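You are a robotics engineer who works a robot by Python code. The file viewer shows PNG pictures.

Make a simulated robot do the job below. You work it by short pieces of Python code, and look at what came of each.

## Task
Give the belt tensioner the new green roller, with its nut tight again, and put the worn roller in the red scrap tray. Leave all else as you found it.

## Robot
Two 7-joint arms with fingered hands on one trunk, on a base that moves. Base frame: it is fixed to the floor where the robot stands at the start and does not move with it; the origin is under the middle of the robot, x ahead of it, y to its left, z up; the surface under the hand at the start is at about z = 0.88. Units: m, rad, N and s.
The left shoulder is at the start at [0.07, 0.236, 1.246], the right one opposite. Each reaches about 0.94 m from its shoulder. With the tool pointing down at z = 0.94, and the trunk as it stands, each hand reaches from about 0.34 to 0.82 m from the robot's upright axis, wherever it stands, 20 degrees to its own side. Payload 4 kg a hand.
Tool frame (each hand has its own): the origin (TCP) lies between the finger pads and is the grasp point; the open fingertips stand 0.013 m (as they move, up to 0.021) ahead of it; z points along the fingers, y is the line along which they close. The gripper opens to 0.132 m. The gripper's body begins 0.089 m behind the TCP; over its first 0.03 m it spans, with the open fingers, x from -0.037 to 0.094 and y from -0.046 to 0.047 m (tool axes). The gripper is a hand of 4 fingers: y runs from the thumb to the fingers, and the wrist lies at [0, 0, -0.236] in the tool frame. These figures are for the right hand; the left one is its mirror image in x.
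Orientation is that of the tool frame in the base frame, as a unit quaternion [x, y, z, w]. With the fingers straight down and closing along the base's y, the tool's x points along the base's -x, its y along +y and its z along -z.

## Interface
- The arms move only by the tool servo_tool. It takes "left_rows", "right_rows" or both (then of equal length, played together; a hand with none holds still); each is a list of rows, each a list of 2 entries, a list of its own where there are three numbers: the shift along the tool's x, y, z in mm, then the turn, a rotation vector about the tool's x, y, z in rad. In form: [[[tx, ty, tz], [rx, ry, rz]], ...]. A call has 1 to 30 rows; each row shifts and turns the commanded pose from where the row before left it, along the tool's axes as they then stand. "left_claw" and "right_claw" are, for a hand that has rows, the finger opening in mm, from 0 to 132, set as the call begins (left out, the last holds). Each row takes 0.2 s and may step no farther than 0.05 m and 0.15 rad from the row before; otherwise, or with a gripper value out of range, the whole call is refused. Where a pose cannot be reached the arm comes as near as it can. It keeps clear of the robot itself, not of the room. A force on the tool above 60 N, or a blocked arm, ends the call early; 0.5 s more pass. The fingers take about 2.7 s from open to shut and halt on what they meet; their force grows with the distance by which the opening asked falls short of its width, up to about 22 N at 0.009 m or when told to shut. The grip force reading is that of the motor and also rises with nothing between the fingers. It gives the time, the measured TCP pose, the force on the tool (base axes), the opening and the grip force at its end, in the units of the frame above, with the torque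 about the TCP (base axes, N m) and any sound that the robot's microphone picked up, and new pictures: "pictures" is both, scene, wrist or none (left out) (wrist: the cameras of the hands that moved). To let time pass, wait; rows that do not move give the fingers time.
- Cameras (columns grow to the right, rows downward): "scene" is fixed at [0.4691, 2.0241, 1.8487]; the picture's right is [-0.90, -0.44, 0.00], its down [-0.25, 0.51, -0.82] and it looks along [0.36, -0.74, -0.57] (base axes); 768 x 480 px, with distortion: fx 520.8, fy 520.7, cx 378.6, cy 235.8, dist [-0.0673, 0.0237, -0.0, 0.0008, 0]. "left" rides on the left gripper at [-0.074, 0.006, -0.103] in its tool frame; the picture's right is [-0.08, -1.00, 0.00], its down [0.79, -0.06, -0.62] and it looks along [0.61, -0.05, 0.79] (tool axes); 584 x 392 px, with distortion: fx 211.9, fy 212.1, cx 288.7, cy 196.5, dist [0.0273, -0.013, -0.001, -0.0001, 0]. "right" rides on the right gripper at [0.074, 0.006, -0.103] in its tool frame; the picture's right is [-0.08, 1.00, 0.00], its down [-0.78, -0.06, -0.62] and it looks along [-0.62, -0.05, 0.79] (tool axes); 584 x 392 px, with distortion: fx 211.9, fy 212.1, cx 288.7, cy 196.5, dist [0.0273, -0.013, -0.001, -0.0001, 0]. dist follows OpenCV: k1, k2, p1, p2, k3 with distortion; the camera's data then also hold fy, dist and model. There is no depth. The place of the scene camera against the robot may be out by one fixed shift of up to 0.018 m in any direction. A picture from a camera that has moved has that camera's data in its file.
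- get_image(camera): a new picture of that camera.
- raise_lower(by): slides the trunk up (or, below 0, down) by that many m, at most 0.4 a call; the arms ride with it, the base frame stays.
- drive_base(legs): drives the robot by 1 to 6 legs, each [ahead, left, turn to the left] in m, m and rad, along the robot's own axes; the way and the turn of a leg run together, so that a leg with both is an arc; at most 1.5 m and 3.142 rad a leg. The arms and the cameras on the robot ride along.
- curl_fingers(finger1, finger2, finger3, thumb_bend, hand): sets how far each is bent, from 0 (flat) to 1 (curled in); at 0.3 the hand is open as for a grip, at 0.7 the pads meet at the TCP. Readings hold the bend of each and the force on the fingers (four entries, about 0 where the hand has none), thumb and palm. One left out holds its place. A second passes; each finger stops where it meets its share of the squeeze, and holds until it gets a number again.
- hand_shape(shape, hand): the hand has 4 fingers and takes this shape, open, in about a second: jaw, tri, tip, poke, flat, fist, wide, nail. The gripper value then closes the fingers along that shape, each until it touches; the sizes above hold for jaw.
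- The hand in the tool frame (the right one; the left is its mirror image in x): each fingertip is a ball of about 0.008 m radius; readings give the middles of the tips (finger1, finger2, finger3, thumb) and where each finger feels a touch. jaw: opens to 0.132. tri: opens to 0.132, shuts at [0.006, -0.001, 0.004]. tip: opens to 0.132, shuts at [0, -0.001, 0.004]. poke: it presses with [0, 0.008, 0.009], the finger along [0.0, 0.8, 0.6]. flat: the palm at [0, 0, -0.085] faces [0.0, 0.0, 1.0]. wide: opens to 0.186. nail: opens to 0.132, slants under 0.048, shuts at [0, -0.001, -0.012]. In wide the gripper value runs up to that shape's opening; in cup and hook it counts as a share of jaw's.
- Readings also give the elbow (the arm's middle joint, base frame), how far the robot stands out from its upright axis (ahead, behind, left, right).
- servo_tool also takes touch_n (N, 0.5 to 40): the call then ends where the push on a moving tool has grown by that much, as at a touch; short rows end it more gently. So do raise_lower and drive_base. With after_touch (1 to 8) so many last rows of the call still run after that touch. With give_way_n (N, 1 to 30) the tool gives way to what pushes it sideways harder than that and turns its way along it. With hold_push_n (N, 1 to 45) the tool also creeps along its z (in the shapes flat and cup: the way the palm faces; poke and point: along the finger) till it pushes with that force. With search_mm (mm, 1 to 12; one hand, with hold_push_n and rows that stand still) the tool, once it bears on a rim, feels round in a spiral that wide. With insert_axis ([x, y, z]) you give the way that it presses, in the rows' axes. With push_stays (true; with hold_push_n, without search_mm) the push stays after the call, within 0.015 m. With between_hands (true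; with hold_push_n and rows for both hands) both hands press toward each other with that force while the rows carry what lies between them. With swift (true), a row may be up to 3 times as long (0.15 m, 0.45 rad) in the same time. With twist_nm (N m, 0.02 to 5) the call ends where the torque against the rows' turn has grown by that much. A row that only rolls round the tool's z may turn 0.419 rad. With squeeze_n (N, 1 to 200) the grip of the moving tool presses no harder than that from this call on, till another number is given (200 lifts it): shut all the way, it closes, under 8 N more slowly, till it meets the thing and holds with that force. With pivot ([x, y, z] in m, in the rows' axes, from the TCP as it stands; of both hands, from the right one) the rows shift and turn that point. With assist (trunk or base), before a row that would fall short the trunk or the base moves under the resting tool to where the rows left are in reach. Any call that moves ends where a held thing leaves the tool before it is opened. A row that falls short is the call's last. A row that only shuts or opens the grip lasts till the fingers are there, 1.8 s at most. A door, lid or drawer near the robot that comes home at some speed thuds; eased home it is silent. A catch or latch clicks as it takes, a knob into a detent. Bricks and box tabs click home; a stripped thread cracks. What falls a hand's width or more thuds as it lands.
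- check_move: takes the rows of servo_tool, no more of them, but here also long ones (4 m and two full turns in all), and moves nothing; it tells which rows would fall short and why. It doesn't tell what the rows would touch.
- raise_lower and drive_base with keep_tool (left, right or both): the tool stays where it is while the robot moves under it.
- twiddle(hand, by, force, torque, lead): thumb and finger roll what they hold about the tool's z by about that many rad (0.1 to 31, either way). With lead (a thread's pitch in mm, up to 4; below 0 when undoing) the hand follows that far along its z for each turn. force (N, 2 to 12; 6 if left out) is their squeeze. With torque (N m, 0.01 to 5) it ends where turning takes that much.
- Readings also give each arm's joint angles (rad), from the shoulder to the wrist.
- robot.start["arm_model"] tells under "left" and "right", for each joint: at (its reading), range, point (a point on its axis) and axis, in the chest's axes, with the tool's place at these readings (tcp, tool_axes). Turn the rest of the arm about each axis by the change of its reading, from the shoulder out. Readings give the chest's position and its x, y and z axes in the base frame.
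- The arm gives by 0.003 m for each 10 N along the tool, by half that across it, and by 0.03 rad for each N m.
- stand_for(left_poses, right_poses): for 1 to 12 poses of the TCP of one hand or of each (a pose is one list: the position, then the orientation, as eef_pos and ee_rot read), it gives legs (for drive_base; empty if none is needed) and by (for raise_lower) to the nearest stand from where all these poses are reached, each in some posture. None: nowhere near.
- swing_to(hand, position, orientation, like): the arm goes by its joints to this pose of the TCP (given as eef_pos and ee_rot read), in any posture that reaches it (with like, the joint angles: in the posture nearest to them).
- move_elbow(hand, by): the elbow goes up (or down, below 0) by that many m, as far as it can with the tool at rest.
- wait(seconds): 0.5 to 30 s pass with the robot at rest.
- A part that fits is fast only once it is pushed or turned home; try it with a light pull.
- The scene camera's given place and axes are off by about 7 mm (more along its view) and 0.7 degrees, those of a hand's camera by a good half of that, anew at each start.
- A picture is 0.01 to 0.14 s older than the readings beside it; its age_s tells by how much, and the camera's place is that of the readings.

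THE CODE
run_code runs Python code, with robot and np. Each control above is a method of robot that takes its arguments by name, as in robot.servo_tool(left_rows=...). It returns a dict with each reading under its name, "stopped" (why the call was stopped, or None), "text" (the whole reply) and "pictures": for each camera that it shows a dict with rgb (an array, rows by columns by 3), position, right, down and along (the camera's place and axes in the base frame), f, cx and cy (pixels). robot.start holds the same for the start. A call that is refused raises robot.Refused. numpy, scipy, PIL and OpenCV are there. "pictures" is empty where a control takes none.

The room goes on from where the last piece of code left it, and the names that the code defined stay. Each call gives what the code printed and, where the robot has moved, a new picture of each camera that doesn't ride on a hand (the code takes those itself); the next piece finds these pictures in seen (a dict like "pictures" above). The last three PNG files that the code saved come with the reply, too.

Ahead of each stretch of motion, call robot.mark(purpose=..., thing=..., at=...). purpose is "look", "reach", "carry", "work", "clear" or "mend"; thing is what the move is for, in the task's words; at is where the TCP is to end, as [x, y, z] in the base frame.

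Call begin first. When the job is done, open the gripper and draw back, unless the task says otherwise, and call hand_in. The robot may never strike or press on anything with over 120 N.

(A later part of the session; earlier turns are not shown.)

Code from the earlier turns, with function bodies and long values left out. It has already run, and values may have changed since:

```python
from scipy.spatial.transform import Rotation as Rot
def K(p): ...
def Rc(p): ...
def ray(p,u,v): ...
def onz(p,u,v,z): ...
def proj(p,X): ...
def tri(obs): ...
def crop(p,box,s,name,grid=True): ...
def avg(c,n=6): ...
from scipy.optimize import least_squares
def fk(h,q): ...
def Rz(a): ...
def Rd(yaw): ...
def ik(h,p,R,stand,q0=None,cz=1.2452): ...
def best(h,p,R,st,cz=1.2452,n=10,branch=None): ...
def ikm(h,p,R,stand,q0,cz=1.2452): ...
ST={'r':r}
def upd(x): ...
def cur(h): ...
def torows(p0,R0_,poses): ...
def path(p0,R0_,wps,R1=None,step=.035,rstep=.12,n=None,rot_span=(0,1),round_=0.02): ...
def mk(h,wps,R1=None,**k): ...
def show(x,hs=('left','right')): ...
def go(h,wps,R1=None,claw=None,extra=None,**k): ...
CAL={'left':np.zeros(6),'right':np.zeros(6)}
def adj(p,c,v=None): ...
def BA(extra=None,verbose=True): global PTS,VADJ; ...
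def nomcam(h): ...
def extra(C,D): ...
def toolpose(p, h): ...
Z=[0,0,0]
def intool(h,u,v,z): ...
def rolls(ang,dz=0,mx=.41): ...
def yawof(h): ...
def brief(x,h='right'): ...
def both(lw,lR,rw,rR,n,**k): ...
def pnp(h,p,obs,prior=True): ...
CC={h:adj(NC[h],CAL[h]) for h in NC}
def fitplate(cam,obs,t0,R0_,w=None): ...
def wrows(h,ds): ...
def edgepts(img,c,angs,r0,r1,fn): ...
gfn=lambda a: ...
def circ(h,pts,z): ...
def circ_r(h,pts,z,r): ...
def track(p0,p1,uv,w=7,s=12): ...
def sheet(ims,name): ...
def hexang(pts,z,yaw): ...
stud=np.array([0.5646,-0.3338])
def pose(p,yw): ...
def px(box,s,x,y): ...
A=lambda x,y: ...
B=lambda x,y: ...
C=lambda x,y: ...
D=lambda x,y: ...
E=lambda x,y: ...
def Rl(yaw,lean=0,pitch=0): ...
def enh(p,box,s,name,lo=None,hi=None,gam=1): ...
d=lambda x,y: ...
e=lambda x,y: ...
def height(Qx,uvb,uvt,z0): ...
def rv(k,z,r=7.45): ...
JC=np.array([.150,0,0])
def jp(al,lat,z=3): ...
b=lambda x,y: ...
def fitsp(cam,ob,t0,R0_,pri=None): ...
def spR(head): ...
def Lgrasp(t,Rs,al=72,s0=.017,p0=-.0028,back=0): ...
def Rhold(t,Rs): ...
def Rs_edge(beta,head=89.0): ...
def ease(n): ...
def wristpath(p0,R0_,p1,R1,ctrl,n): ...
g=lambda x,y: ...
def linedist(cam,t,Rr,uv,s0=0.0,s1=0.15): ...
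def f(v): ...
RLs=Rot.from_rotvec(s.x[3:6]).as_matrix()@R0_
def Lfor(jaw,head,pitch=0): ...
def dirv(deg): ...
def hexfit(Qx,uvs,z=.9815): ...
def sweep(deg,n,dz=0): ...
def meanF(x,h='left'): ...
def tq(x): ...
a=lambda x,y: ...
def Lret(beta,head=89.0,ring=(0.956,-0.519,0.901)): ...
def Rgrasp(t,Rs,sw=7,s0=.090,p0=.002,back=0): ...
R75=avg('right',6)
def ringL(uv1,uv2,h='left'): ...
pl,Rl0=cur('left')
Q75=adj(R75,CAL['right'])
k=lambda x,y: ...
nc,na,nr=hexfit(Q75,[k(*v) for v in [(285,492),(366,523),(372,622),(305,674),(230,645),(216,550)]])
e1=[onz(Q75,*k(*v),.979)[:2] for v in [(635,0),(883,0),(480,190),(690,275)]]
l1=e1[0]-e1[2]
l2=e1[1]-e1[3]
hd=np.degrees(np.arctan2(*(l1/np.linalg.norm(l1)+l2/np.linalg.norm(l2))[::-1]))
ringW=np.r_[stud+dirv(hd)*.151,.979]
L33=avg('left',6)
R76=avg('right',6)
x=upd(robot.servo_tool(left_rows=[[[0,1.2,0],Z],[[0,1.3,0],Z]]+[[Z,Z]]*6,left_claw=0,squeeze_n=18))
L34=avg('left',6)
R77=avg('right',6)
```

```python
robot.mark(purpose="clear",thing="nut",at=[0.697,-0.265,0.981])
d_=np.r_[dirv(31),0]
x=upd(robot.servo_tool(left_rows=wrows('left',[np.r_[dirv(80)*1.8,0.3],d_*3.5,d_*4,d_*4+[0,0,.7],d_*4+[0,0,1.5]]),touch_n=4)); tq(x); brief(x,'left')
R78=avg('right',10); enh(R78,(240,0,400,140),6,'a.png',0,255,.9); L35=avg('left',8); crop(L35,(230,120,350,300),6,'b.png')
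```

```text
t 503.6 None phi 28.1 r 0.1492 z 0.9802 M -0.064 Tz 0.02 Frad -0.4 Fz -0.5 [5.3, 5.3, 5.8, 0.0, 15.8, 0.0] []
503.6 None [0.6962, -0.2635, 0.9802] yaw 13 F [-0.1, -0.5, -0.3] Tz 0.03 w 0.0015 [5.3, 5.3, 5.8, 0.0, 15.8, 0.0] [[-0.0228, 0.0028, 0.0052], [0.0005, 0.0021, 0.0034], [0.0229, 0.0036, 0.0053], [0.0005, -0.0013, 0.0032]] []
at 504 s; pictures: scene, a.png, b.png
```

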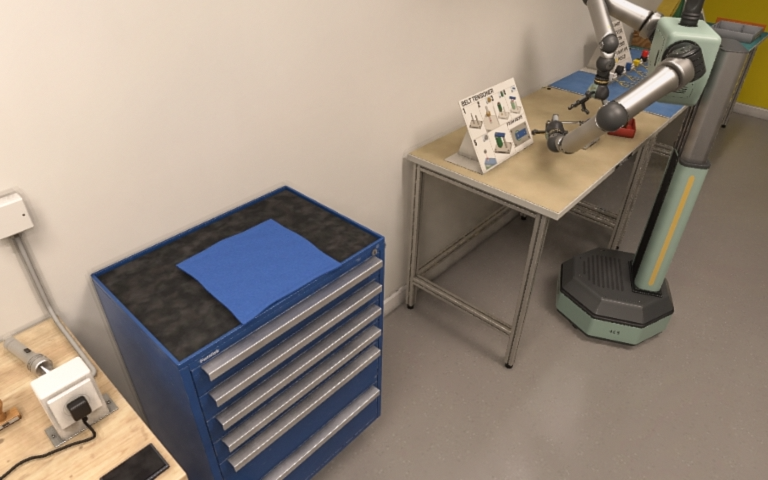

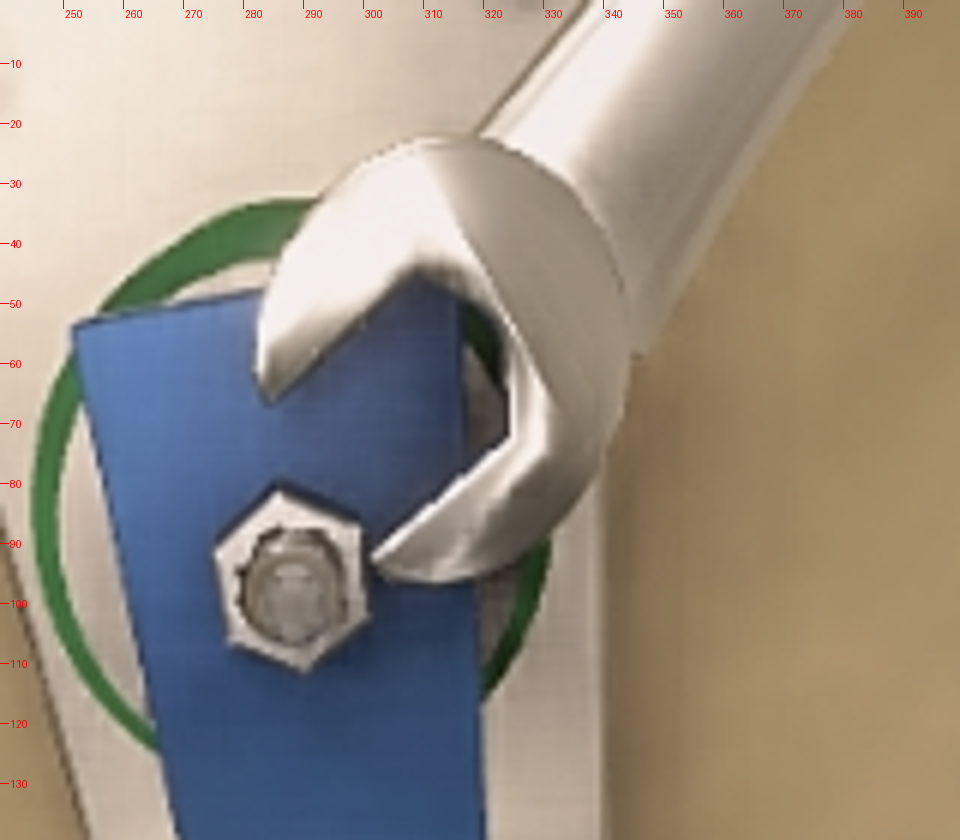

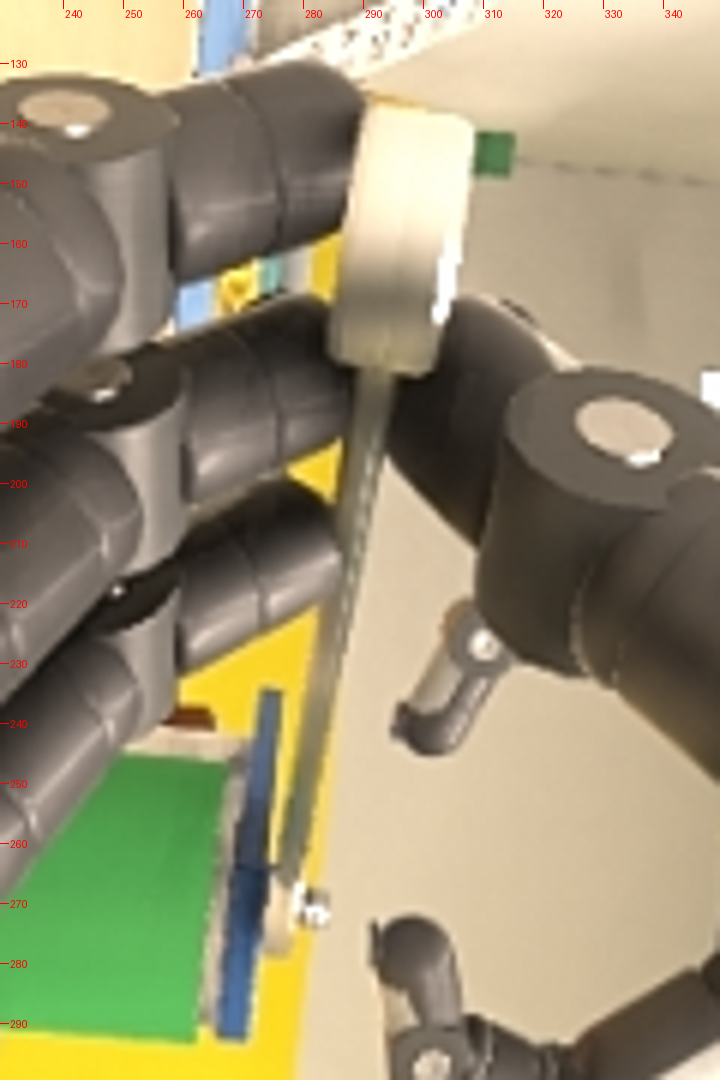

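```python
pl,Rl0=cur('left'); pr,Rr0=cur('right'); Q78=adj(R78,CAL['right'])
nc,na,nr=hexfit(Q78,[k(*v) for v in [(280,490),(362,521),(369,620),(303,673),(227,644),(214,552)]]); print(nc,na,nr)
rl=ringL((299,138.3),(293.5,181.7)); print(rl)
rt=[onz(Q78,*k(*v),.979)[:2] for v in [(420,275),(510,435),(270,405),(372,560)]]
jdir=(rt[2]-rt[0])/np.linalg.norm(rt[2]-rt[0])+(rt[3]-rt[1])/np.linalg.norm(rt[3]-rt[1]); jdir/=np.linalg.norm(jdir)
jc=np.r_[(rt[0]+rt[1])/2+jdir*.00375+(stud-nc),.979]; jl=Rl0.T@(jc-pl); print(jc,jl,np.degrees(np.arctan2(jdir[1],jdir[0])))
tL=np.array([-.0198,-.0005,-.0028]); a_=jl-tL; print(np.linalg.norm(a_)); a_/=np.linalg.norm(a_)
h_=RLs[:,2]-a_*(a_@RLs[:,2]); h_/=np.linalg.norm(h_); RLs=np.c_[a_,np.cross(h_,a_),h_]; print(RLs,'alpha',np.degrees(np.arccos(a_[2]))); PIV=tL+RLs@JC
def planHO(sw,s0,ring1=np.array([0.64,-0.22,1.05]),H1=268.0):
    poses=[(pl+[0,0,dz],Rl0) for dz in (.005,.016)]
    Rs0=Rl0@RLs; ring0=pl+[0,0,.016]+Rl0@tL; H0=np.degrees(np.arctan2(Rs0[1,0],Rs0[0,0]))%360; E0=spR(H0).T@Rs0
    for u in ease(22):
        Rs_=spR(H0+(H1-H0)*u)@Rot.from_rotvec([-np.pi/2*u,0,0]).as_matrix()@Rot.from_rotvec(Rot.from_matrix(E0).as_rotvec()*(1-u)).as_matrix()
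        ring=ring0+(ring1-ring0)*u; ring[2]=ring0[2]+(ring1[2]-ring0[2])*min(1,u*2.5); Rr=Rs_@RLs.T; poses.append((ring-Rr@tL,Rr))
    rowsL=torows(pl,Rl0,poses+[poses[-1]]*2)
    pRg,RRg=Rgrasp(ring1,Rs_,sw=sw,s0=s0); pRw=pRg+[0,-.03,.06]
    rowsR=torows(pr,Rr0,path(pr,Rr0,[pr+[0.005,-0.01,.06],[0.59,-0.41,1.11],pRw],RRg,n=26,rot_span=(0.03,1),round_=.03))
    ex=torows(pRw,RRg,path(pRw,RRg,[pRg+[0,0,.025],pRg],n=3))
    print(sw,s0,max(np.linalg.norm(r[1]) for r in rowsR),robot.check_move(left_rows=rowsL+[[Z,Z]]*3,right_rows=rowsR+ex)['text'].split('\n')[0])
    return rowsL,rowsR,pRg,RRg,poses
for sw,s0 in [(7,.090),(10,.092)]: rowsL,rowsR,pRg,RRg,poses=planHO(sw,s0)
```

```text
[ 0.5674 -0.3347] 12.719674724753935 0.007577100338792382
[-0.0209 -0.0004 -0.0057]
[ 0.581  -0.3259  0.979 ] [0.1261 0.0041 0.0354] -167.6400669270408
0.15087631384868194
[[ 0.967  -0.2519  0.0383]
 [ 0.0307 -0.0337 -0.999 ]
 [ 0.2529  0.9672 -0.0249]] alpha 75.34976224278266
7 0.09 0.11765868232854444 every row is in reach
10 0.092 0.11769095632823164 every row is in reach
at 504 s; pictures: scene
```

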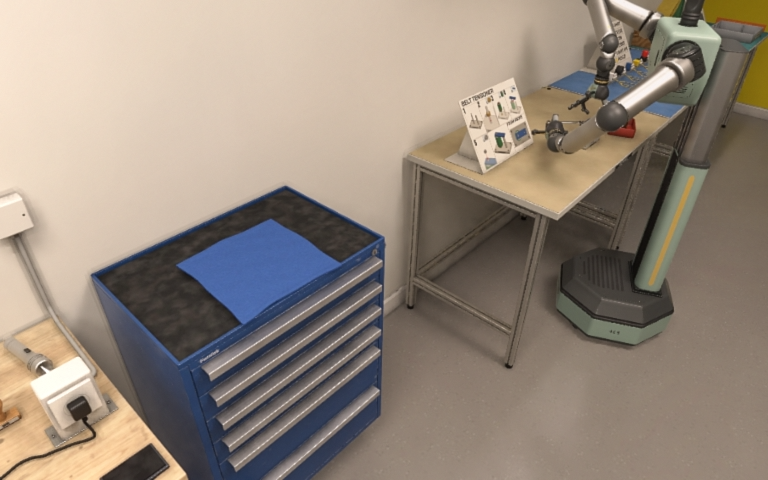

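```python
rowsL,rowsR,pRg,RRg,poses=planHO(7,.090)
robot.mark(purpose="carry",thing="spanner",at=[float(v) for v in poses[-1][0]])
x=upd(robot.servo_tool(left_rows=rowsL,right_rows=rowsR)); show(x)
x=upd(robot.hand_shape(shape='jaw',hand='right')); brief(x)
R79=avg('right',8); L36=avg('left',8); crop(R79,(140,0,440,340),3.5,'a.png'); crop(L36,(200,100,400,320),5,'b.png')
```

```text
7 0.09 0.11765868232854444 every row is in reach
t 509.3 stopped: None
left [0.6402, -0.2401, 1.0539] yaw 90.2 z [-0.0309 -0.2526 -0.9671] F [0.2, 0.7, -1.1] T [0.06, 0.03, -0.01] w 0.0015 gf 18.2 ff [6.1, 4.8, 6.3, 0.0, 16.9, 0.1] q [1.873, 0.475, -1.888, 2.107, -1.03, 0.192, -0.066]
right [0.6363, -0.3401, 1.1145] yaw 87.8 z [ 0.0066  0.1255 -0.9921] F [0.1, 0.2, -0.8] T [-0.01, 0.02, -0.01] w 0.0364 gf 0.0 ff [0.1, 0.0, 0.1, 0.0, 0.0, 0.1] q [1.991, 0.583, -1.747, 2.29, -1.258, 0.255, 0.351]
  > left_touch: [[-0.0245, 0.0027, 0.0052], [-0.0003, 0.0023, 0.0038], [0.0234, 0.0029, 0.0037], [0.0013, -0.0012, 0.0043]]
  > left joints allow a turn about the tool's z of: [2.967, -3.142]
  > right joints allow a turn about the tool's z of: [2.618, -3.316]
510.2 None [0.636, -0.3396, 1.1145] yaw 88 F [1.1, -0.1, 0.4] Tz -0.03 w 0.1305 [0.1, 0.0, 0.1, 0.0, 0.1, 0.1] None []
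at 510 s; pictures: scene, a.png, b.png
```

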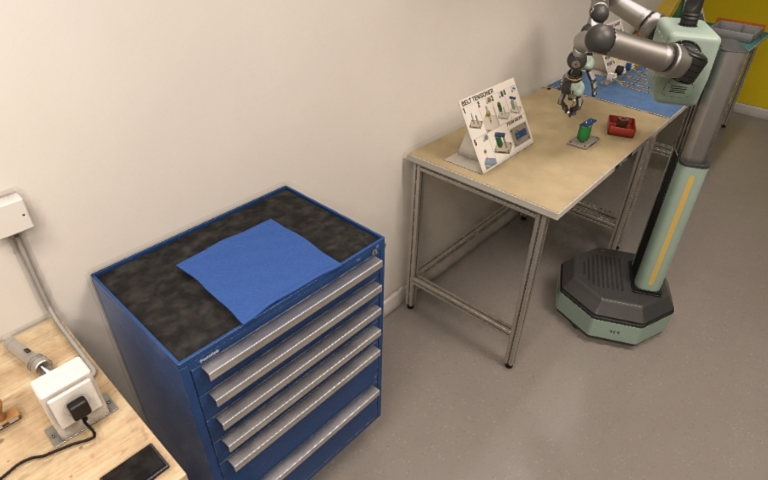

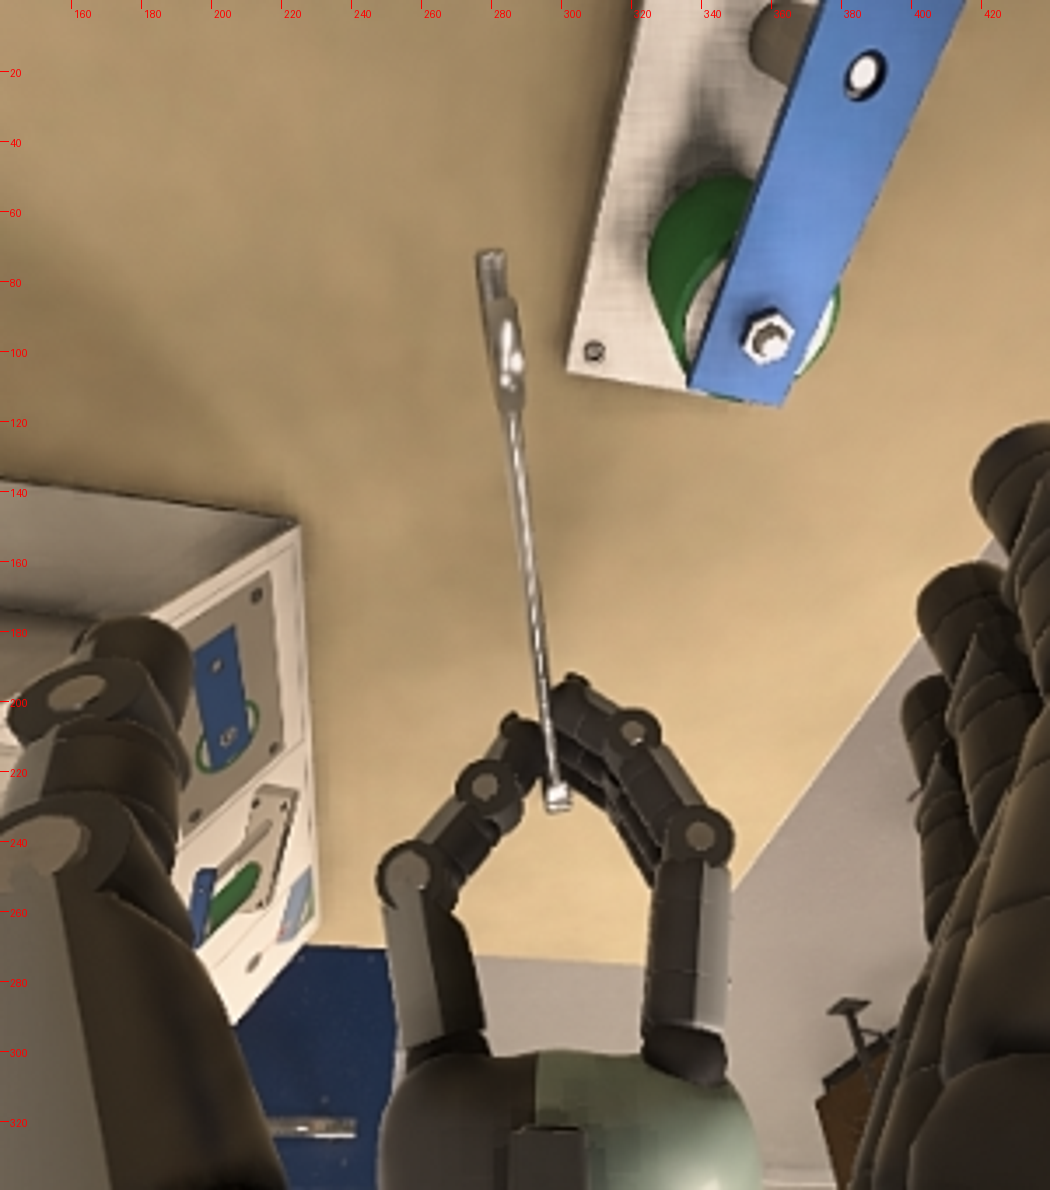

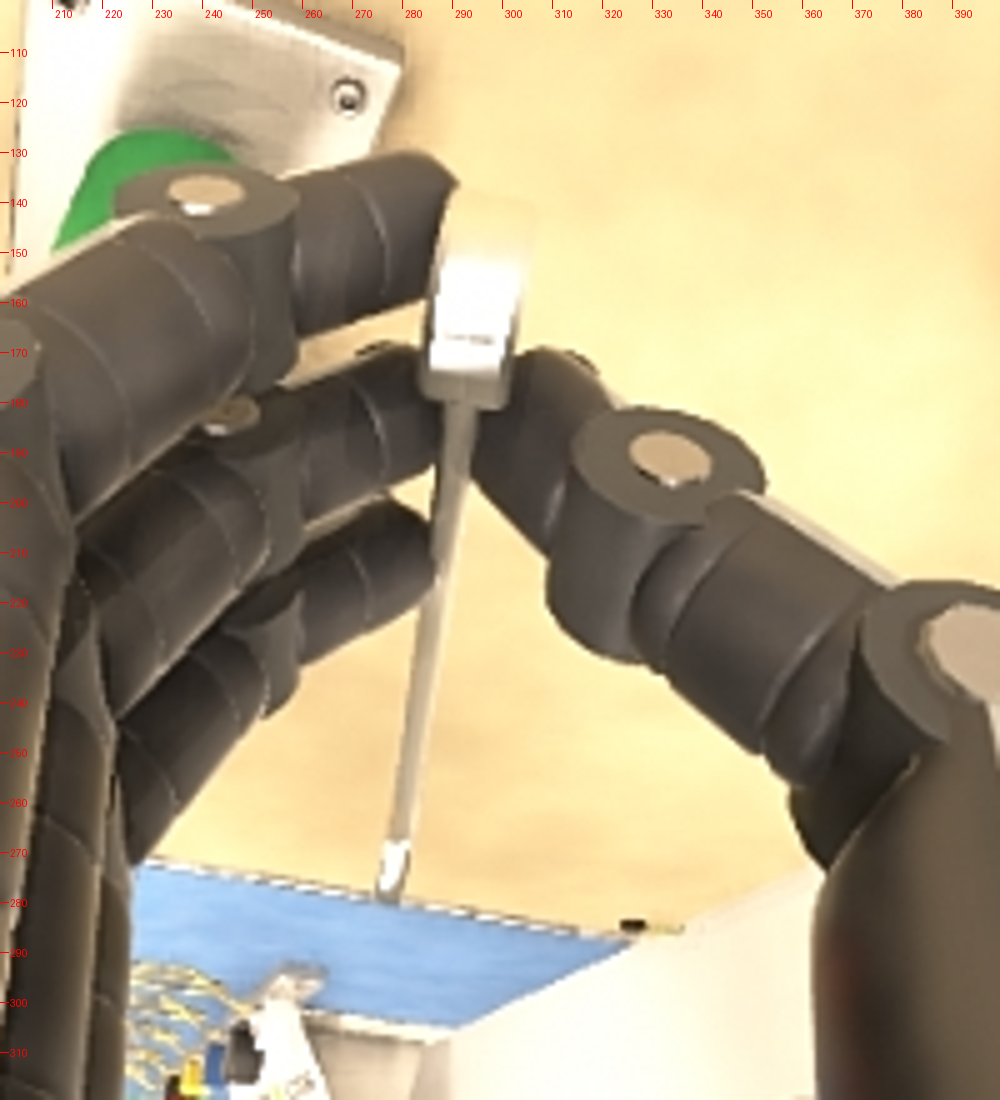

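```python
pl,Rl0=cur('left'); pr,Rr0=cur('right'); tW=pl+Rl0@tL; RW=Rl0@RLs; print(tW,RW)
Q79=adj(R79,CAL['right']); QL36=adj(L36,CAL['left']); m=lambda x,y:px((140,0),3.5,x,y)
for nm,P_,ob_ in [('upper tip',jp(9.3,-7.3,0),m(503,298)),('lower tip',jp(9.3,7.3,0),m(491,251)),('ring top/back',np.array([-.0075,-.0075,0]),m(558,810))]:
    print(nm,proj(Q79,tW+RW@P_)[0],np.round(ob_,1),'L',proj(QL36,tW+RW@P_)[0])
print('stud',proj(Q79,PTS['stud'])[0],m(768,345),'sFL',proj(Q79,PTS['sFL'])[0],m(594,351))
print('L tips in R',proj(Q79,np.array(ST['r']['left_fingertips'])@Rl0.T+pl))
for s_ in (.06,.09,.12): print(s_,proj(Q79,tW+RW@[s_,-.004,0])[0])
print([m(*v) for v in [(545,700),(531,560),(517,430)]])
```

```text
[ 0.6408 -0.2202  1.0516] [[-0.0347  0.0029  0.9994]
 [-0.9994 -0.0007 -0.0347]
 [ 0.0006 -1.      0.0029]]
upper tip [288.5392  90.3695] [283.2  84.6] L [277.2811 276.1394]
lower tip [287.7176  76.8722] [279.8  71.2] L [278.2041 264.1887]
ring top/back [299.907  233.9508] [298.9 230.9] L [300.081  160.3746]
stud [362.2437 100.0589] (358.92857142857144, 98.07142857142857) sFL [310.6158 101.2015] (309.2142857142857, 99.78571428571429)
L tips in R [[306.2768 220.31  ]
 [305.2696 211.5488]
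 [304.4387 201.9222]
 [290.3173 214.3957]]
0.06 [296.6129 191.9494]
0.09 [294.717  167.9121]
0.12 [292.3409 137.6918]
[(295.2142857142857, 199.5), (291.2142857142857, 159.5), (287.2142857142857, 122.35714285714286)]
at 510 s; pictures: none, as the robot has not moved
```

```python
pRg,RRg=Rgrasp(tW+[.0025,-.002,0],Rz(np.radians(1.0))@RW,sw=7,s0=.090,p0=.0008); pRg=pRg-[.0015,0,0]; print(pRg)
rows=mk('right',[pRg+[0,-.004,.028],pRg],RRg,n=11,round_=.015); c=robot.check_move(right_rows=rows); print(c['text'].split('\n')[0])
if 'every row' in c['text']:
    robot.mark(purpose="reach",thing="spanner",at=[float(v) for v in pRg])
    x=upd(robot.servo_tool(right_rows=rows,right_claw=24)); brief(x); brief(x,'left'); print(x['right_fingertips'])
    R80=avg('right',8); L37=avg('left',8); crop(R80,(200,0,400,290),4,'a.png'); crop(L37,(200,150,380,320),6,'b.png')
```

```text
[ 0.6392 -0.3128  1.0569]
every row is in reach
513.5 None [0.6391, -0.3132, 1.0573] yaw 89 F [0.5, 0.4, -0.1] Tz -0.01 w 0.0253 [0.1, 0.1, 0.0, 0.0, 0.0, 0.0] None []
513.5 None [0.6403, -0.24, 1.0539] yaw 90 F [0.4, 0.4, -1.1] Tz 0.06 w 0.0015 [6.1, 4.8, 6.2, 0.1, 16.9, 0.1] [[-0.0236, 0.0028, 0.0051], [-0.0005, 0.0019, 0.004], [0.0237, 0.0039, 0.0043], [0.0, -0.002, 0.0039]] []
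[[0.0227, 0.0201, 0.0047], [-0.0005, 0.0191, 0.0056], [-0.0226, 0.02, 0.0047], [0.0001, -0.0226, 0.0031]]
at 514 s; pictures: scene, a.png, b.png
```

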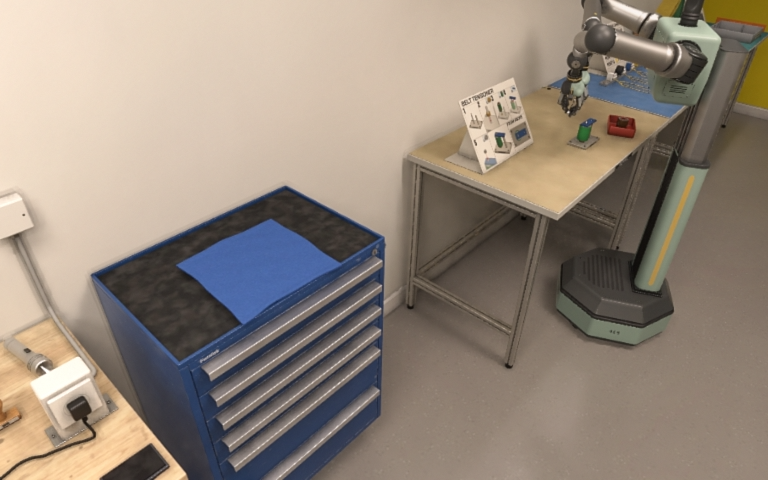

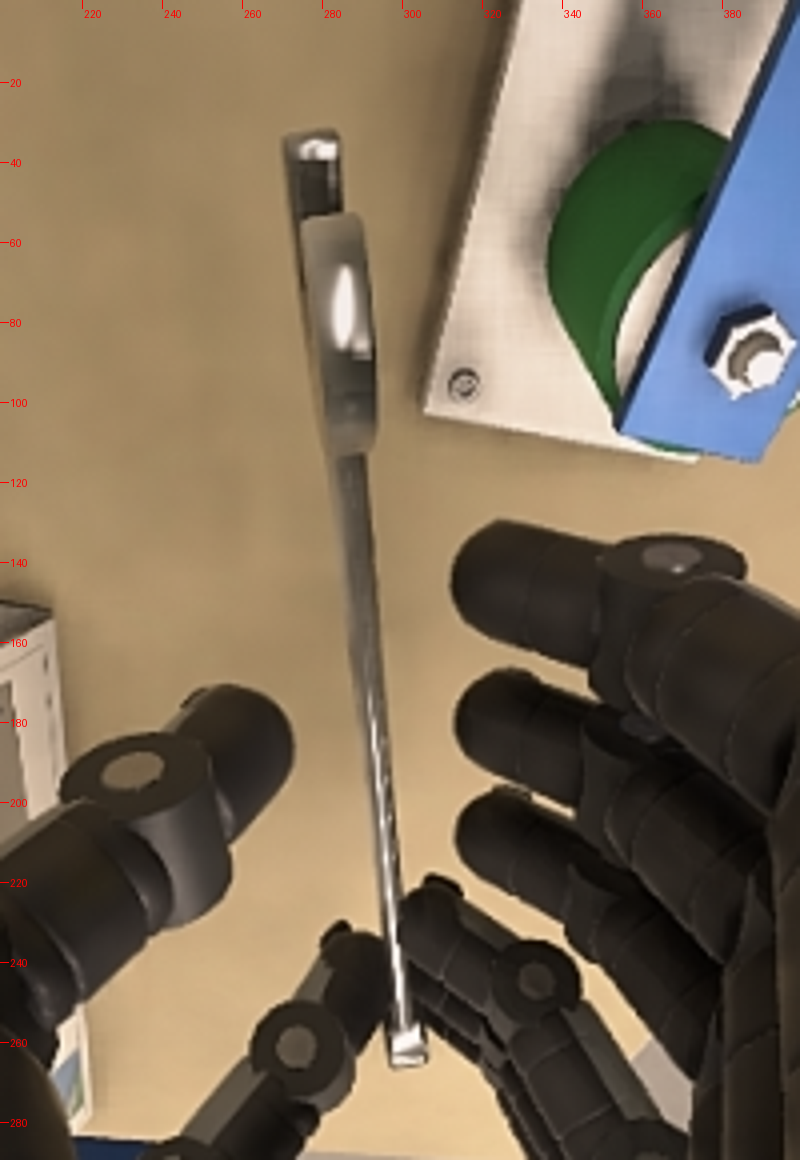

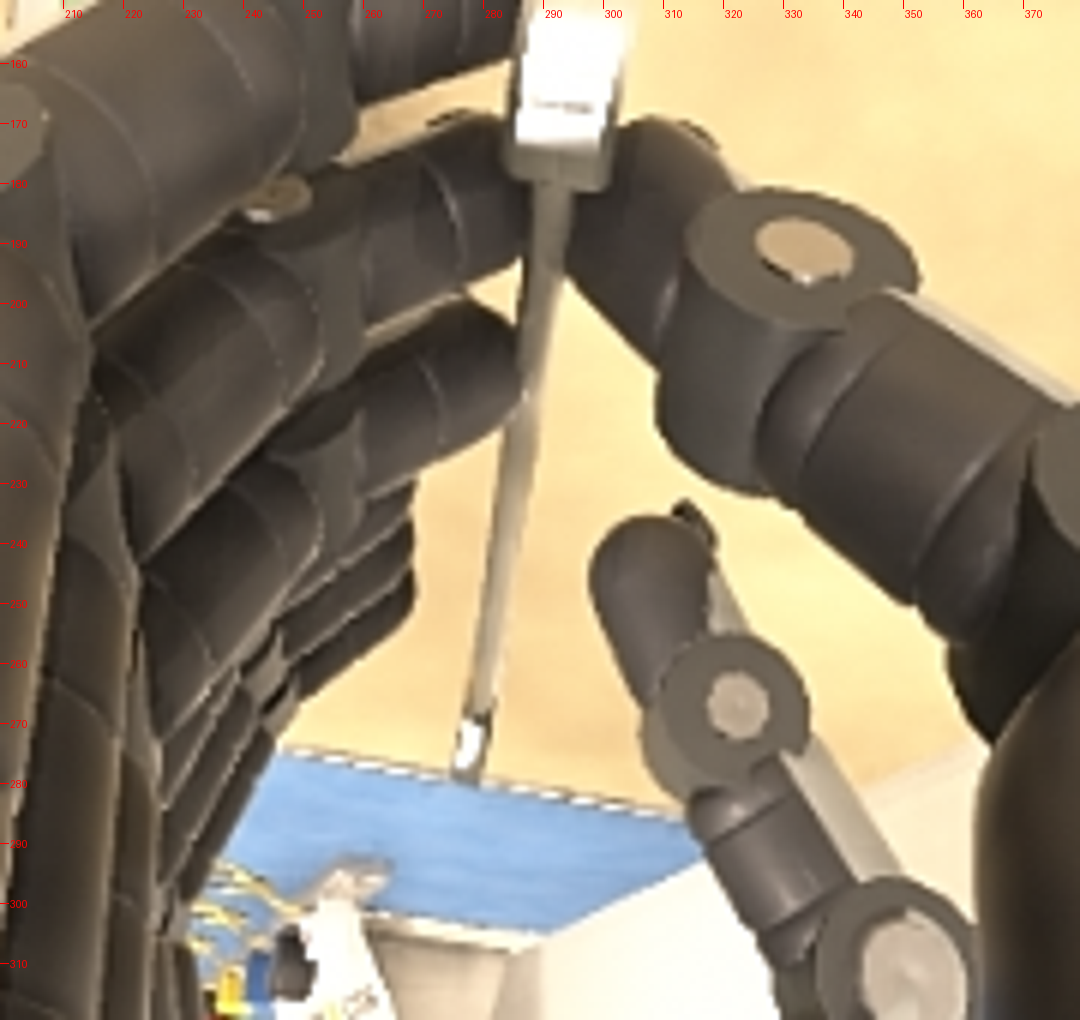

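```python
pl,Rl0=cur('left'); pr,Rr0=cur('right'); r_=lambda x,y:px((200,0),4,x,y); l_=lambda x,y:px((200,150),6,x,y)
tipsR=np.array(x['right_fingertips']); tipsR[:3,1]=.0197; tipsR[:3,2]=.005; tipsR[3]=[0,-.0226,.0035]; tipsL=np.array(x['left_fingertips'])
def sil(cam,C_,rad,far=True):
    d_=C_-cam['position']; return C_
def f(v):
    t=tL+v[:3]; Rr=Rot.from_rotvec(v[3:6]).as_matrix()@RLs
    RRl=Rot.from_rotvec(v[9:12]).as_matrix()@Rl0.T@Rr0; pRl=Rl0.T@(pr-pl)+v[6:9]   # right tool in left tool frame
    toR=lambda P_:(P_-pRl)@RRl
    r=[]
    r+=list((proj(CC['right'],toR(t+Rr@jp(9.3,-7.5,0)))[0]-r_(330,214))/.8)
    r+=list((proj(CC['right'],toR(t+Rr@jp(9.3,7.5,0)))[0]-r_(310,131))/.8)
    cR=toR(t); d_=cR-CC['right']['position']; ax=np.cross(d_,[0,1,0]); ax/=np.linalg.norm(ax); ax*=np.sign(-ax[0])
    r+=list((proj(CC['right'],cR+ax*.0105)[0]-r_(408,1066))/.6)
    r+=list((proj(CC['left'],t)[0]-np.array([295.3,159.5]))/.6)
    r+=list((proj(CC['left'],t+Rr@jp(8,-9,0))[0]-l_(466,780))/1.)
    r+=list((proj(CC['left'],pRl+RRl@tipsR[3])[0]-l_(650,578))/.6)
    r+=list((proj(CC['right'],toR(np.array([.023,.0071,.0045])))[0]-r_(432,918))/.8)
    r+=list(v[:3]/.0015)+list(v[3:6]/np.array([.1,.03,.03]))+list(v[6:9]/.002)+list(v[9:12]/.006)
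    f.out=(toR(t),RRl.T@Rr); return np.array(r)
s=least_squares(f,np.zeros(12),x_scale=([1e-3]*3+[1e-2]*3)*2); print(s.fun.round(1)); f(s.x); tS2,RS2=f.out; print(tS2,'\n',RS2)
print('R tips in spanner frame (s, Y(down), Z)',(tipsR-tS2)@RS2*1000)
```

```text
[-0.5  0.7  0.3 -0.  -0.8 -0.6 -0.5  0.8 -1.  -1.1  3.2 -0.5 -2.1  0.3  0.5  0.3  0.6  1.   0.8  0.4 -1.4  0.2 -1.3 -0.4  0.8  1.5]
[-0.0874  0.0012  0.0185] 
 [[ 0.9903  0.1369 -0.0222]
 [-0.0092 -0.0947 -0.9955]
 [-0.1384  0.986  -0.0925]]
R tips in spanner frame (s, Y(down), Z) [[110.692    0.0484 -19.5878]
 [ 87.7163  -3.1284 -19.0737]
 [ 65.83    -6.1546 -18.584 ]
 [ 88.8075  -0.5339  23.1621]]
at 514 s; pictures: none, as the robot has not moved
```

```python
x=upd(robot.servo_tool(right_rows=[[[0,0,1.7],Z]]+[[Z,Z]]*7,right_claw=0,squeeze_n=14)); brief(x); brief(x,'left'); print(x['right_fingertips'])
R81=avg('right',8); crop(R81,(200,0,400,290),4,'a.png')
```

```text
515.4 None [0.6375, -0.3118, 1.0572] yaw 89 F [-0.5, -0.5, 0.6] Tz 0.02 w 0.0022 [2.8, 4.5, 4.5, 0.0, 11.1, 0.0] [[0.0224, 0.0, 0.0032], [0.0002, -0.0001, 0.0045], [-0.0229, 0.0014, 0.0048], [0.0, -0.0037, 0.0039]] []
515.4 None [0.6404, -0.2401, 1.054] yaw 90 F [1.1, -1.3, 0.1] Tz -0.02 w 0.0016 [5.9, 4.7, 6.1, 0.1, 17.1, 0.0] [[-0.0237, 0.0029, 0.0053], [0.0005, 0.0019, 0.004], [0.0234, 0.0014, 0.004], [-0.0004, -0.003, 0.0045]] []
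[[0.023, 0.0053, 0.0036], [-0.0005, 0.0063, 0.0044], [-0.0232, 0.0074, 0.0051], [-0.0001, -0.0113, 0.0028]]
at 515 s; pictures: scene, a.png
```

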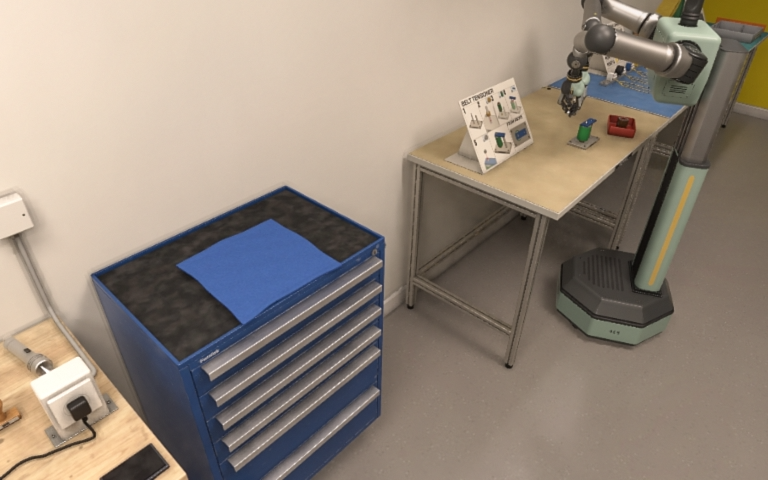

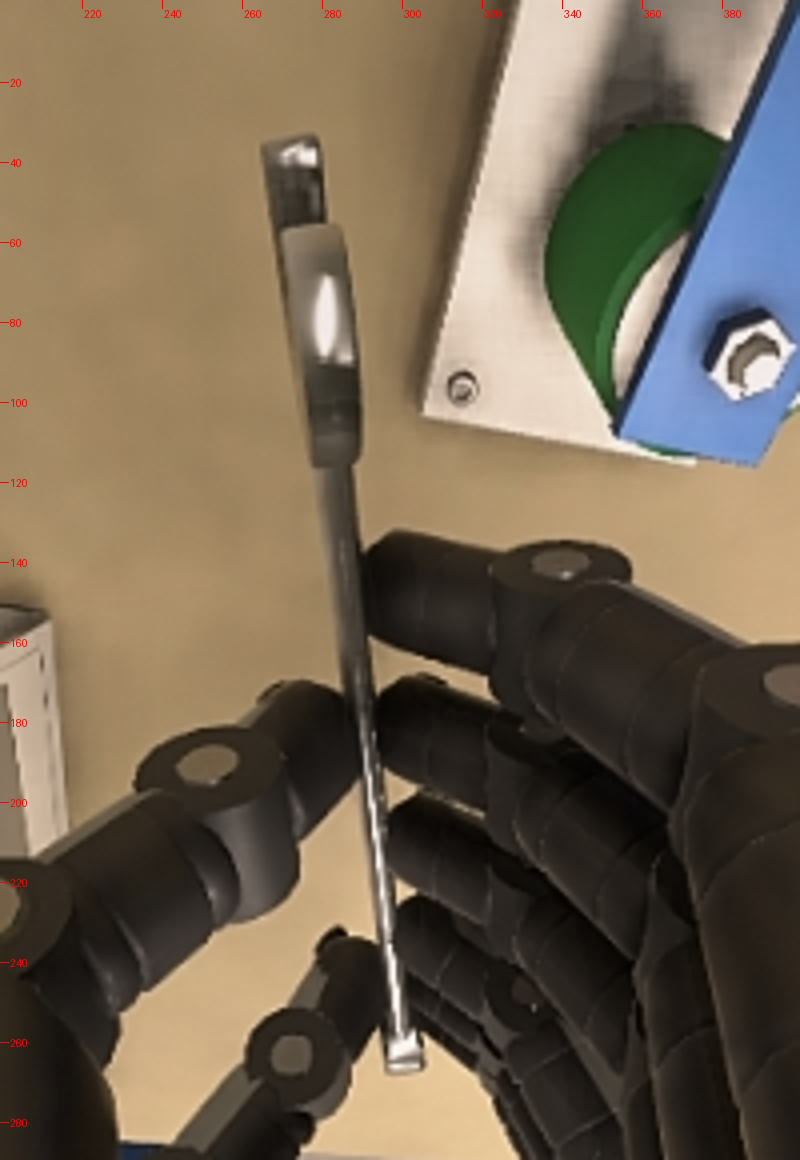

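```python
robot.mark(purpose="clear",thing="spanner",at=[0.61,-0.03,1.12])
pl,Rl0=cur('left')
rows=[[Z,Z]]+torows(pl,Rl0,path(pl,Rl0,[pl+[0,.02,.035],[0.61,-0.03,1.12]],Rl(80),n=10,rot_span=(.2,1)))
print(robot.check_move(left_rows=rows)['text'].split('\n')[0])
x=upd(robot.servo_tool(left_rows=rows,left_claw=45)); brief(x,'left'); brief(x); print(x['right_fingertips'])
R82=avg('right',12); crop(R82,(200,0,400,290),4,'a.png'); enh(R82,(255,25,305,125),11,'b.png'); enh(R82,(280,225,320,275),18,'c.png')
```

```text
every row is in reach
519.6 None [0.6092, -0.0293, 1.1194] yaw 80 F [0.1, 0.1, 0.3] Tz -0.01 w 0.0451 [0.0, 0.1, 0.0, 0.1, 0.0, 0.1] None []
519.6 None [0.6374, -0.3103, 1.0565] yaw 89 F [-0.3, 0.3, 0.0] Tz 0.02 w 0.0017 [3.6, 4.4, 3.9, 0.0, 11.8, 0.0] [[0.0224, -0.0006, 0.0032], [0.0, -0.0002, 0.0051], [-0.0228, -0.0007, 0.0056], [0.0003, -0.0035, 0.0033]] []
[[0.023, 0.0053, 0.0036], [-0.0005, 0.0063, 0.0044], [-0.023, 0.0053, 0.0047], [-0.0001, -0.0113, 0.0028]]
at 520 s; pictures: scene, a.png, b.png, c.png
```

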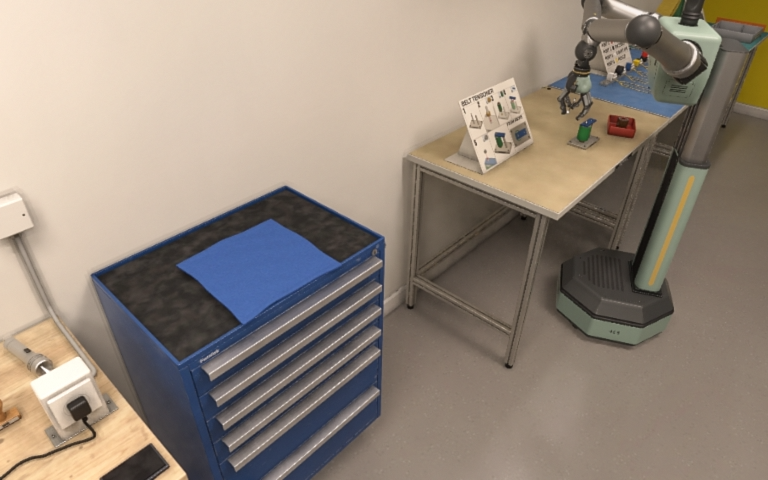

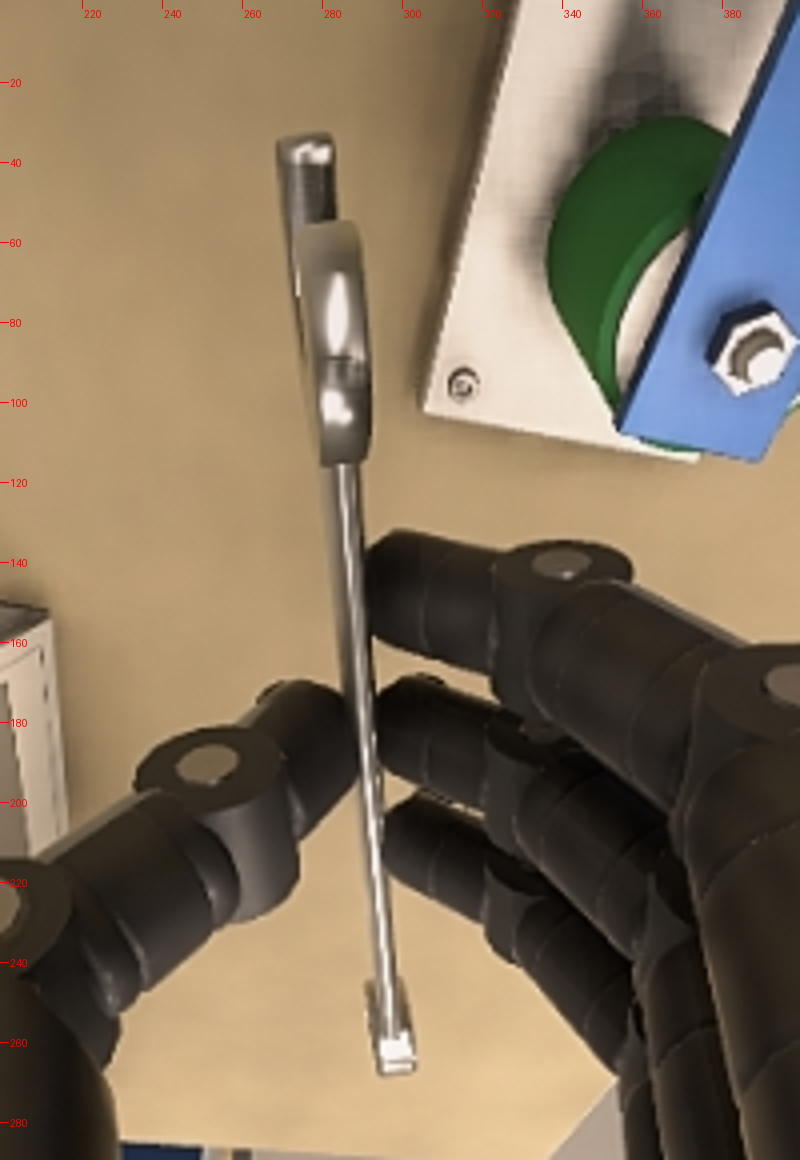

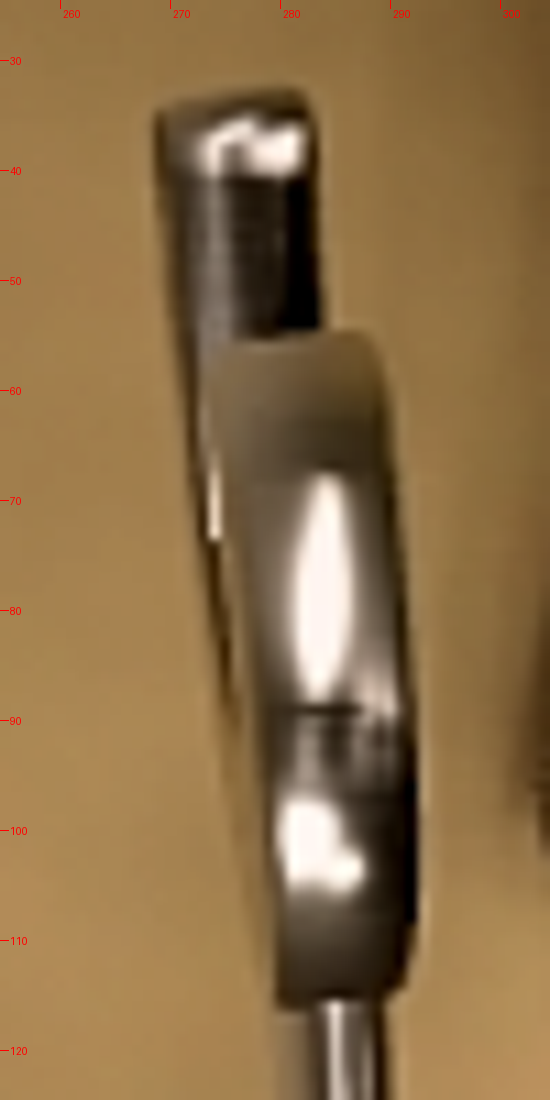

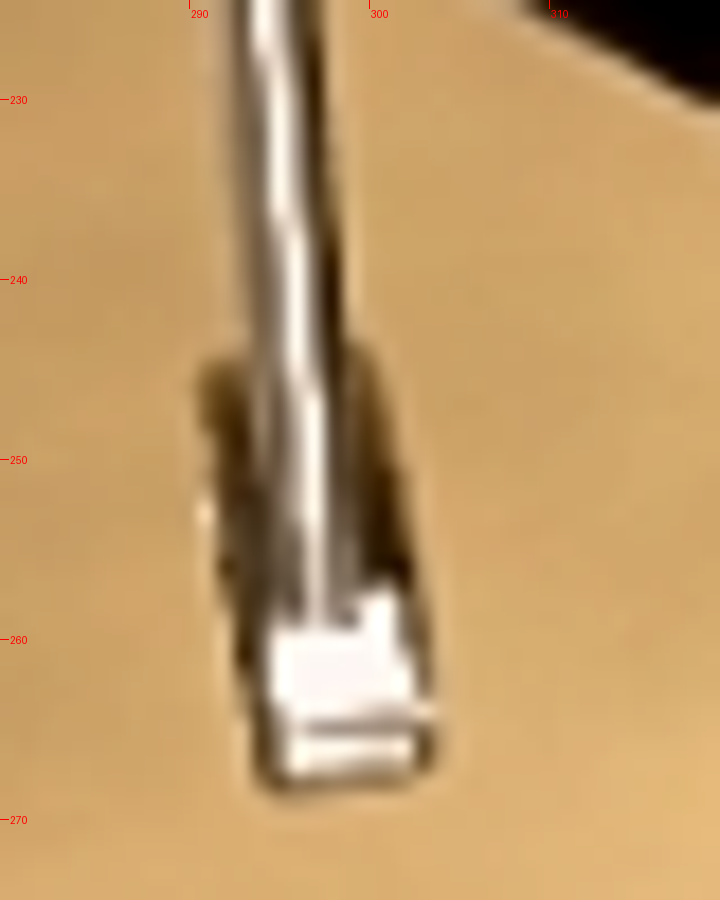

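```python
def f(v):
    t=tS2+v[:3]; Rr=Rot.from_rotvec(v[3:6]).as_matrix()@RS2; cam=CC['right']
    r=list((proj(cam,t+Rr@jp(9.3,-7.5,0))[0]-np.array([281.3,54.8]))/.6)+list((proj(cam,t+Rr@jp(9.3,7.5,0))[0]-np.array([275.8,33.3]))/.6)
    d_=t-cam['position']; ax=np.cross(d_,Rr[:,2]); ax/=np.linalg.norm(ax); ax*=np.sign(-ax[0])
    r+=list((proj(cam,t+ax*.0105)[0]-np.array([298.5,268.3]))/.5)+list((proj(cam,t-ax*.0105)[0]-np.array([295,244.]))/.6)
    m_=t+Rr@[.089,0,0]; r+=[(m_[1]+.002)/.0005,(m_[2]-.0053)/.001]
    return np.array(r)
s=least_squares(f,np.zeros(6),x_scale=[1e-3]*3+[1e-2]*3); print(s.fun.round(1)); tS3=tS2+s.x[:3]; RS3=Rot.from_rotvec(s.x[3:]).as_matrix()@RS2; print(tS3,'\n',RS3)
tipsR=np.array(x['right_fingertips']); print((tipsR-tS3)@RS3*1000)
def Rret(beta,low=(0.959,-0.4374,0.894),head=89.0):
    Re=Rs_edge(beta,head); Rr=Re@RS3.T
    ring=np.array(low)-Re@np.array([.0885,.0069,0.0019])   # lower corner of the shank at the thumb
    return ring-Rr@tS3,Rr,ring,Re
pP,RP,ringP,Re=Rret(30); print(pP,RP,'ring',ringP,'\nRe',Re); print('tips',tipsR@RP.T+pP); print('wrist',pP-RP[:,2]*.236,'cam',pP+RP@[.094,0,-.1])
print('lowest of ring',ringP[2]-.0105*np.cos(np.radians(30))-.0041*.5,'head',(ringP+Re@JC)[2]-.0143*np.cos(np.radians(30))-.0015)
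pr,Rr0=cur('right'); print(Rot.from_matrix(RP@Rr0.T).as_rotvec())
```

```text
[-0.3 -0.3  0.   0.4 -0.  -0.5 -0.6  0.4  1.2 -0.4]
[-0.0879 -0.0023  0.0164] 
 [[ 0.9915  0.1297 -0.0065]
 [ 0.01   -0.1263 -0.9919]
 [-0.1295  0.9835 -0.1265]]
[[111.6558   0.8341  -6.6132]
 [ 88.2613  -1.5538  -7.5538]
 [ 65.903   -4.0511  -6.4538]
 [ 88.6887  -0.8532  10.1042]]
[ 0.9553 -0.4366  0.9056] [[ 0.0878  0.796   0.5989]
 [ 0.9901 -0.0039 -0.14  ]
 [-0.1091  0.6053 -0.7885]] ring [ 0.9557 -0.5259  0.9009] 
Re [[ 0.0175  0.4999 -0.8659]
 [ 0.9998 -0.0087  0.0151]
 [ 0.     -0.866  -0.5   ]]
tips [[ 0.9637 -0.4143  0.9035]
 [ 0.963  -0.4377  0.906 ]
 [ 0.9604 -0.46    0.9077]
 [ 0.948  -0.437   0.8966]]
wrist [ 0.814  -0.4035  1.0917] cam [ 0.9037 -0.3295  0.9742]
lowest of ring 0.889782308546376 head 0.8870414120119952
[ 1.0066 -0.036  -2.9658]
at 520 s; pictures: none, as the robot has not moved
```

```python
pP,RP,ringP,Re=Rret(26,low=(0.960,-0.4400,0.894))
Rs0=Rr0@RS3; H0=np.degrees(np.arctan2(Rs0[1,0],Rs0[0,0]))%360; E0=Rs_edge(0,H0).T@Rs0
pts=[q for q,_ in path(pr,Rr0,[[0.72,-0.42,1.05],[0.88,-0.445,1.0],pP+[-.002,0,.025]],n=30,round_=.08)]
poses=[]
for q,u in zip(pts,ease(30)):
    w=min(1,u/.93); Rs_=Rs_edge(26*w,H0+(89-H0)*w)@Rot.from_rotvec(Rot.from_matrix(E0).as_rotvec()*(1-w)).as_matrix(); poses.append((q,Rs_@RS3.T))
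rows=torows(pr,Rr0,poses); print(max(np.linalg.norm(r[1]) for r in rows))
for q,Q_ in poses[3::3]:
    e_=q+Q_@(tS3+RS3@[-.0105,0,0]); cm=q+Q_@[.094,0,-.1]; print(q,'ring n %.3f t %.3f z %.3f'%(e_[:2]@[.957,-.289],e_[:2]@[.289,.957],e_[2]),'cam n %.3f t %.3f'%(cm[:2]@[.957,-.289],cm[:2]@[.289,.957]))
c=robot.check_move(right_rows=rows); print(c['text'].split('\n')[0])
if 'every row' in c['text']:
    robot.mark(purpose="carry",thing="spanner",at=[float(v) for v in pP])
    x=upd(robot.servo_tool(right_rows=rows)); show(x,('right',))
    R83=avg('right',10); crop(R83,(150,0,450,300),4,'a.png')
```

```text
0.11981718690571583
[ 0.6651 -0.3471  1.0543] ring n 0.750 t -0.041 z 1.049 cam n 0.731 t -0.246
[ 0.6911 -0.3799  1.0519] ring n 0.818 t -0.076 z 1.046 cam n 0.734 t -0.263
[ 0.7228 -0.4067  1.0464] ring n 0.883 t -0.113 z 1.041 cam n 0.744 t -0.265
[ 0.7597 -0.424   1.0372] ring n 0.942 t -0.149 z 1.032 cam n 0.761 t -0.248
[ 0.799  -0.4323  1.0253] ring n 0.989 t -0.179 z 1.020 cam n 0.785 t -0.216
[ 0.8386 -0.4385  1.0127] ring n 1.024 t -0.208 z 1.007 cam n 0.818 t -0.177
[ 0.8766 -0.4423  0.9955] ring n 1.045 t -0.231 z 0.990 cam n 0.859 t -0.135
[ 0.9108 -0.4425  0.9714] ring n 1.052 t -0.245 z 0.966 cam n 0.906 t -0.093
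[ 0.9418 -0.4402  0.9432] ring n 1.057 t -0.245 z 0.938 cam n 0.953 t -0.060
every row is in reach
t 526.1 stopped: None
right [0.9555, -0.4394, 0.9309] yaw -94.5 z [ 0.5444 -0.1378 -0.8275] F [-0.2, 0.0, -0.4] T [-0.02, 0.03, -0.01] w 0.0011 gf 13.4 ff [3.3, 4.5, 3.6, 0.0, 11.6, 0.1] q [1.431, 0.527, -1.817, 1.433, -1.052, -0.649, 2.601]
  > right_touch: [[0.0228, 0.0012, 0.0036], [0.0001, -0.0005, 0.0055], [-0.0231, 0.0004, 0.004], [0.0, -0.0043, 0.0039]]
  > right joints allow a turn about the tool's z of: [3.84, -5.934]
at 526 s; pictures: scene, a.png
```

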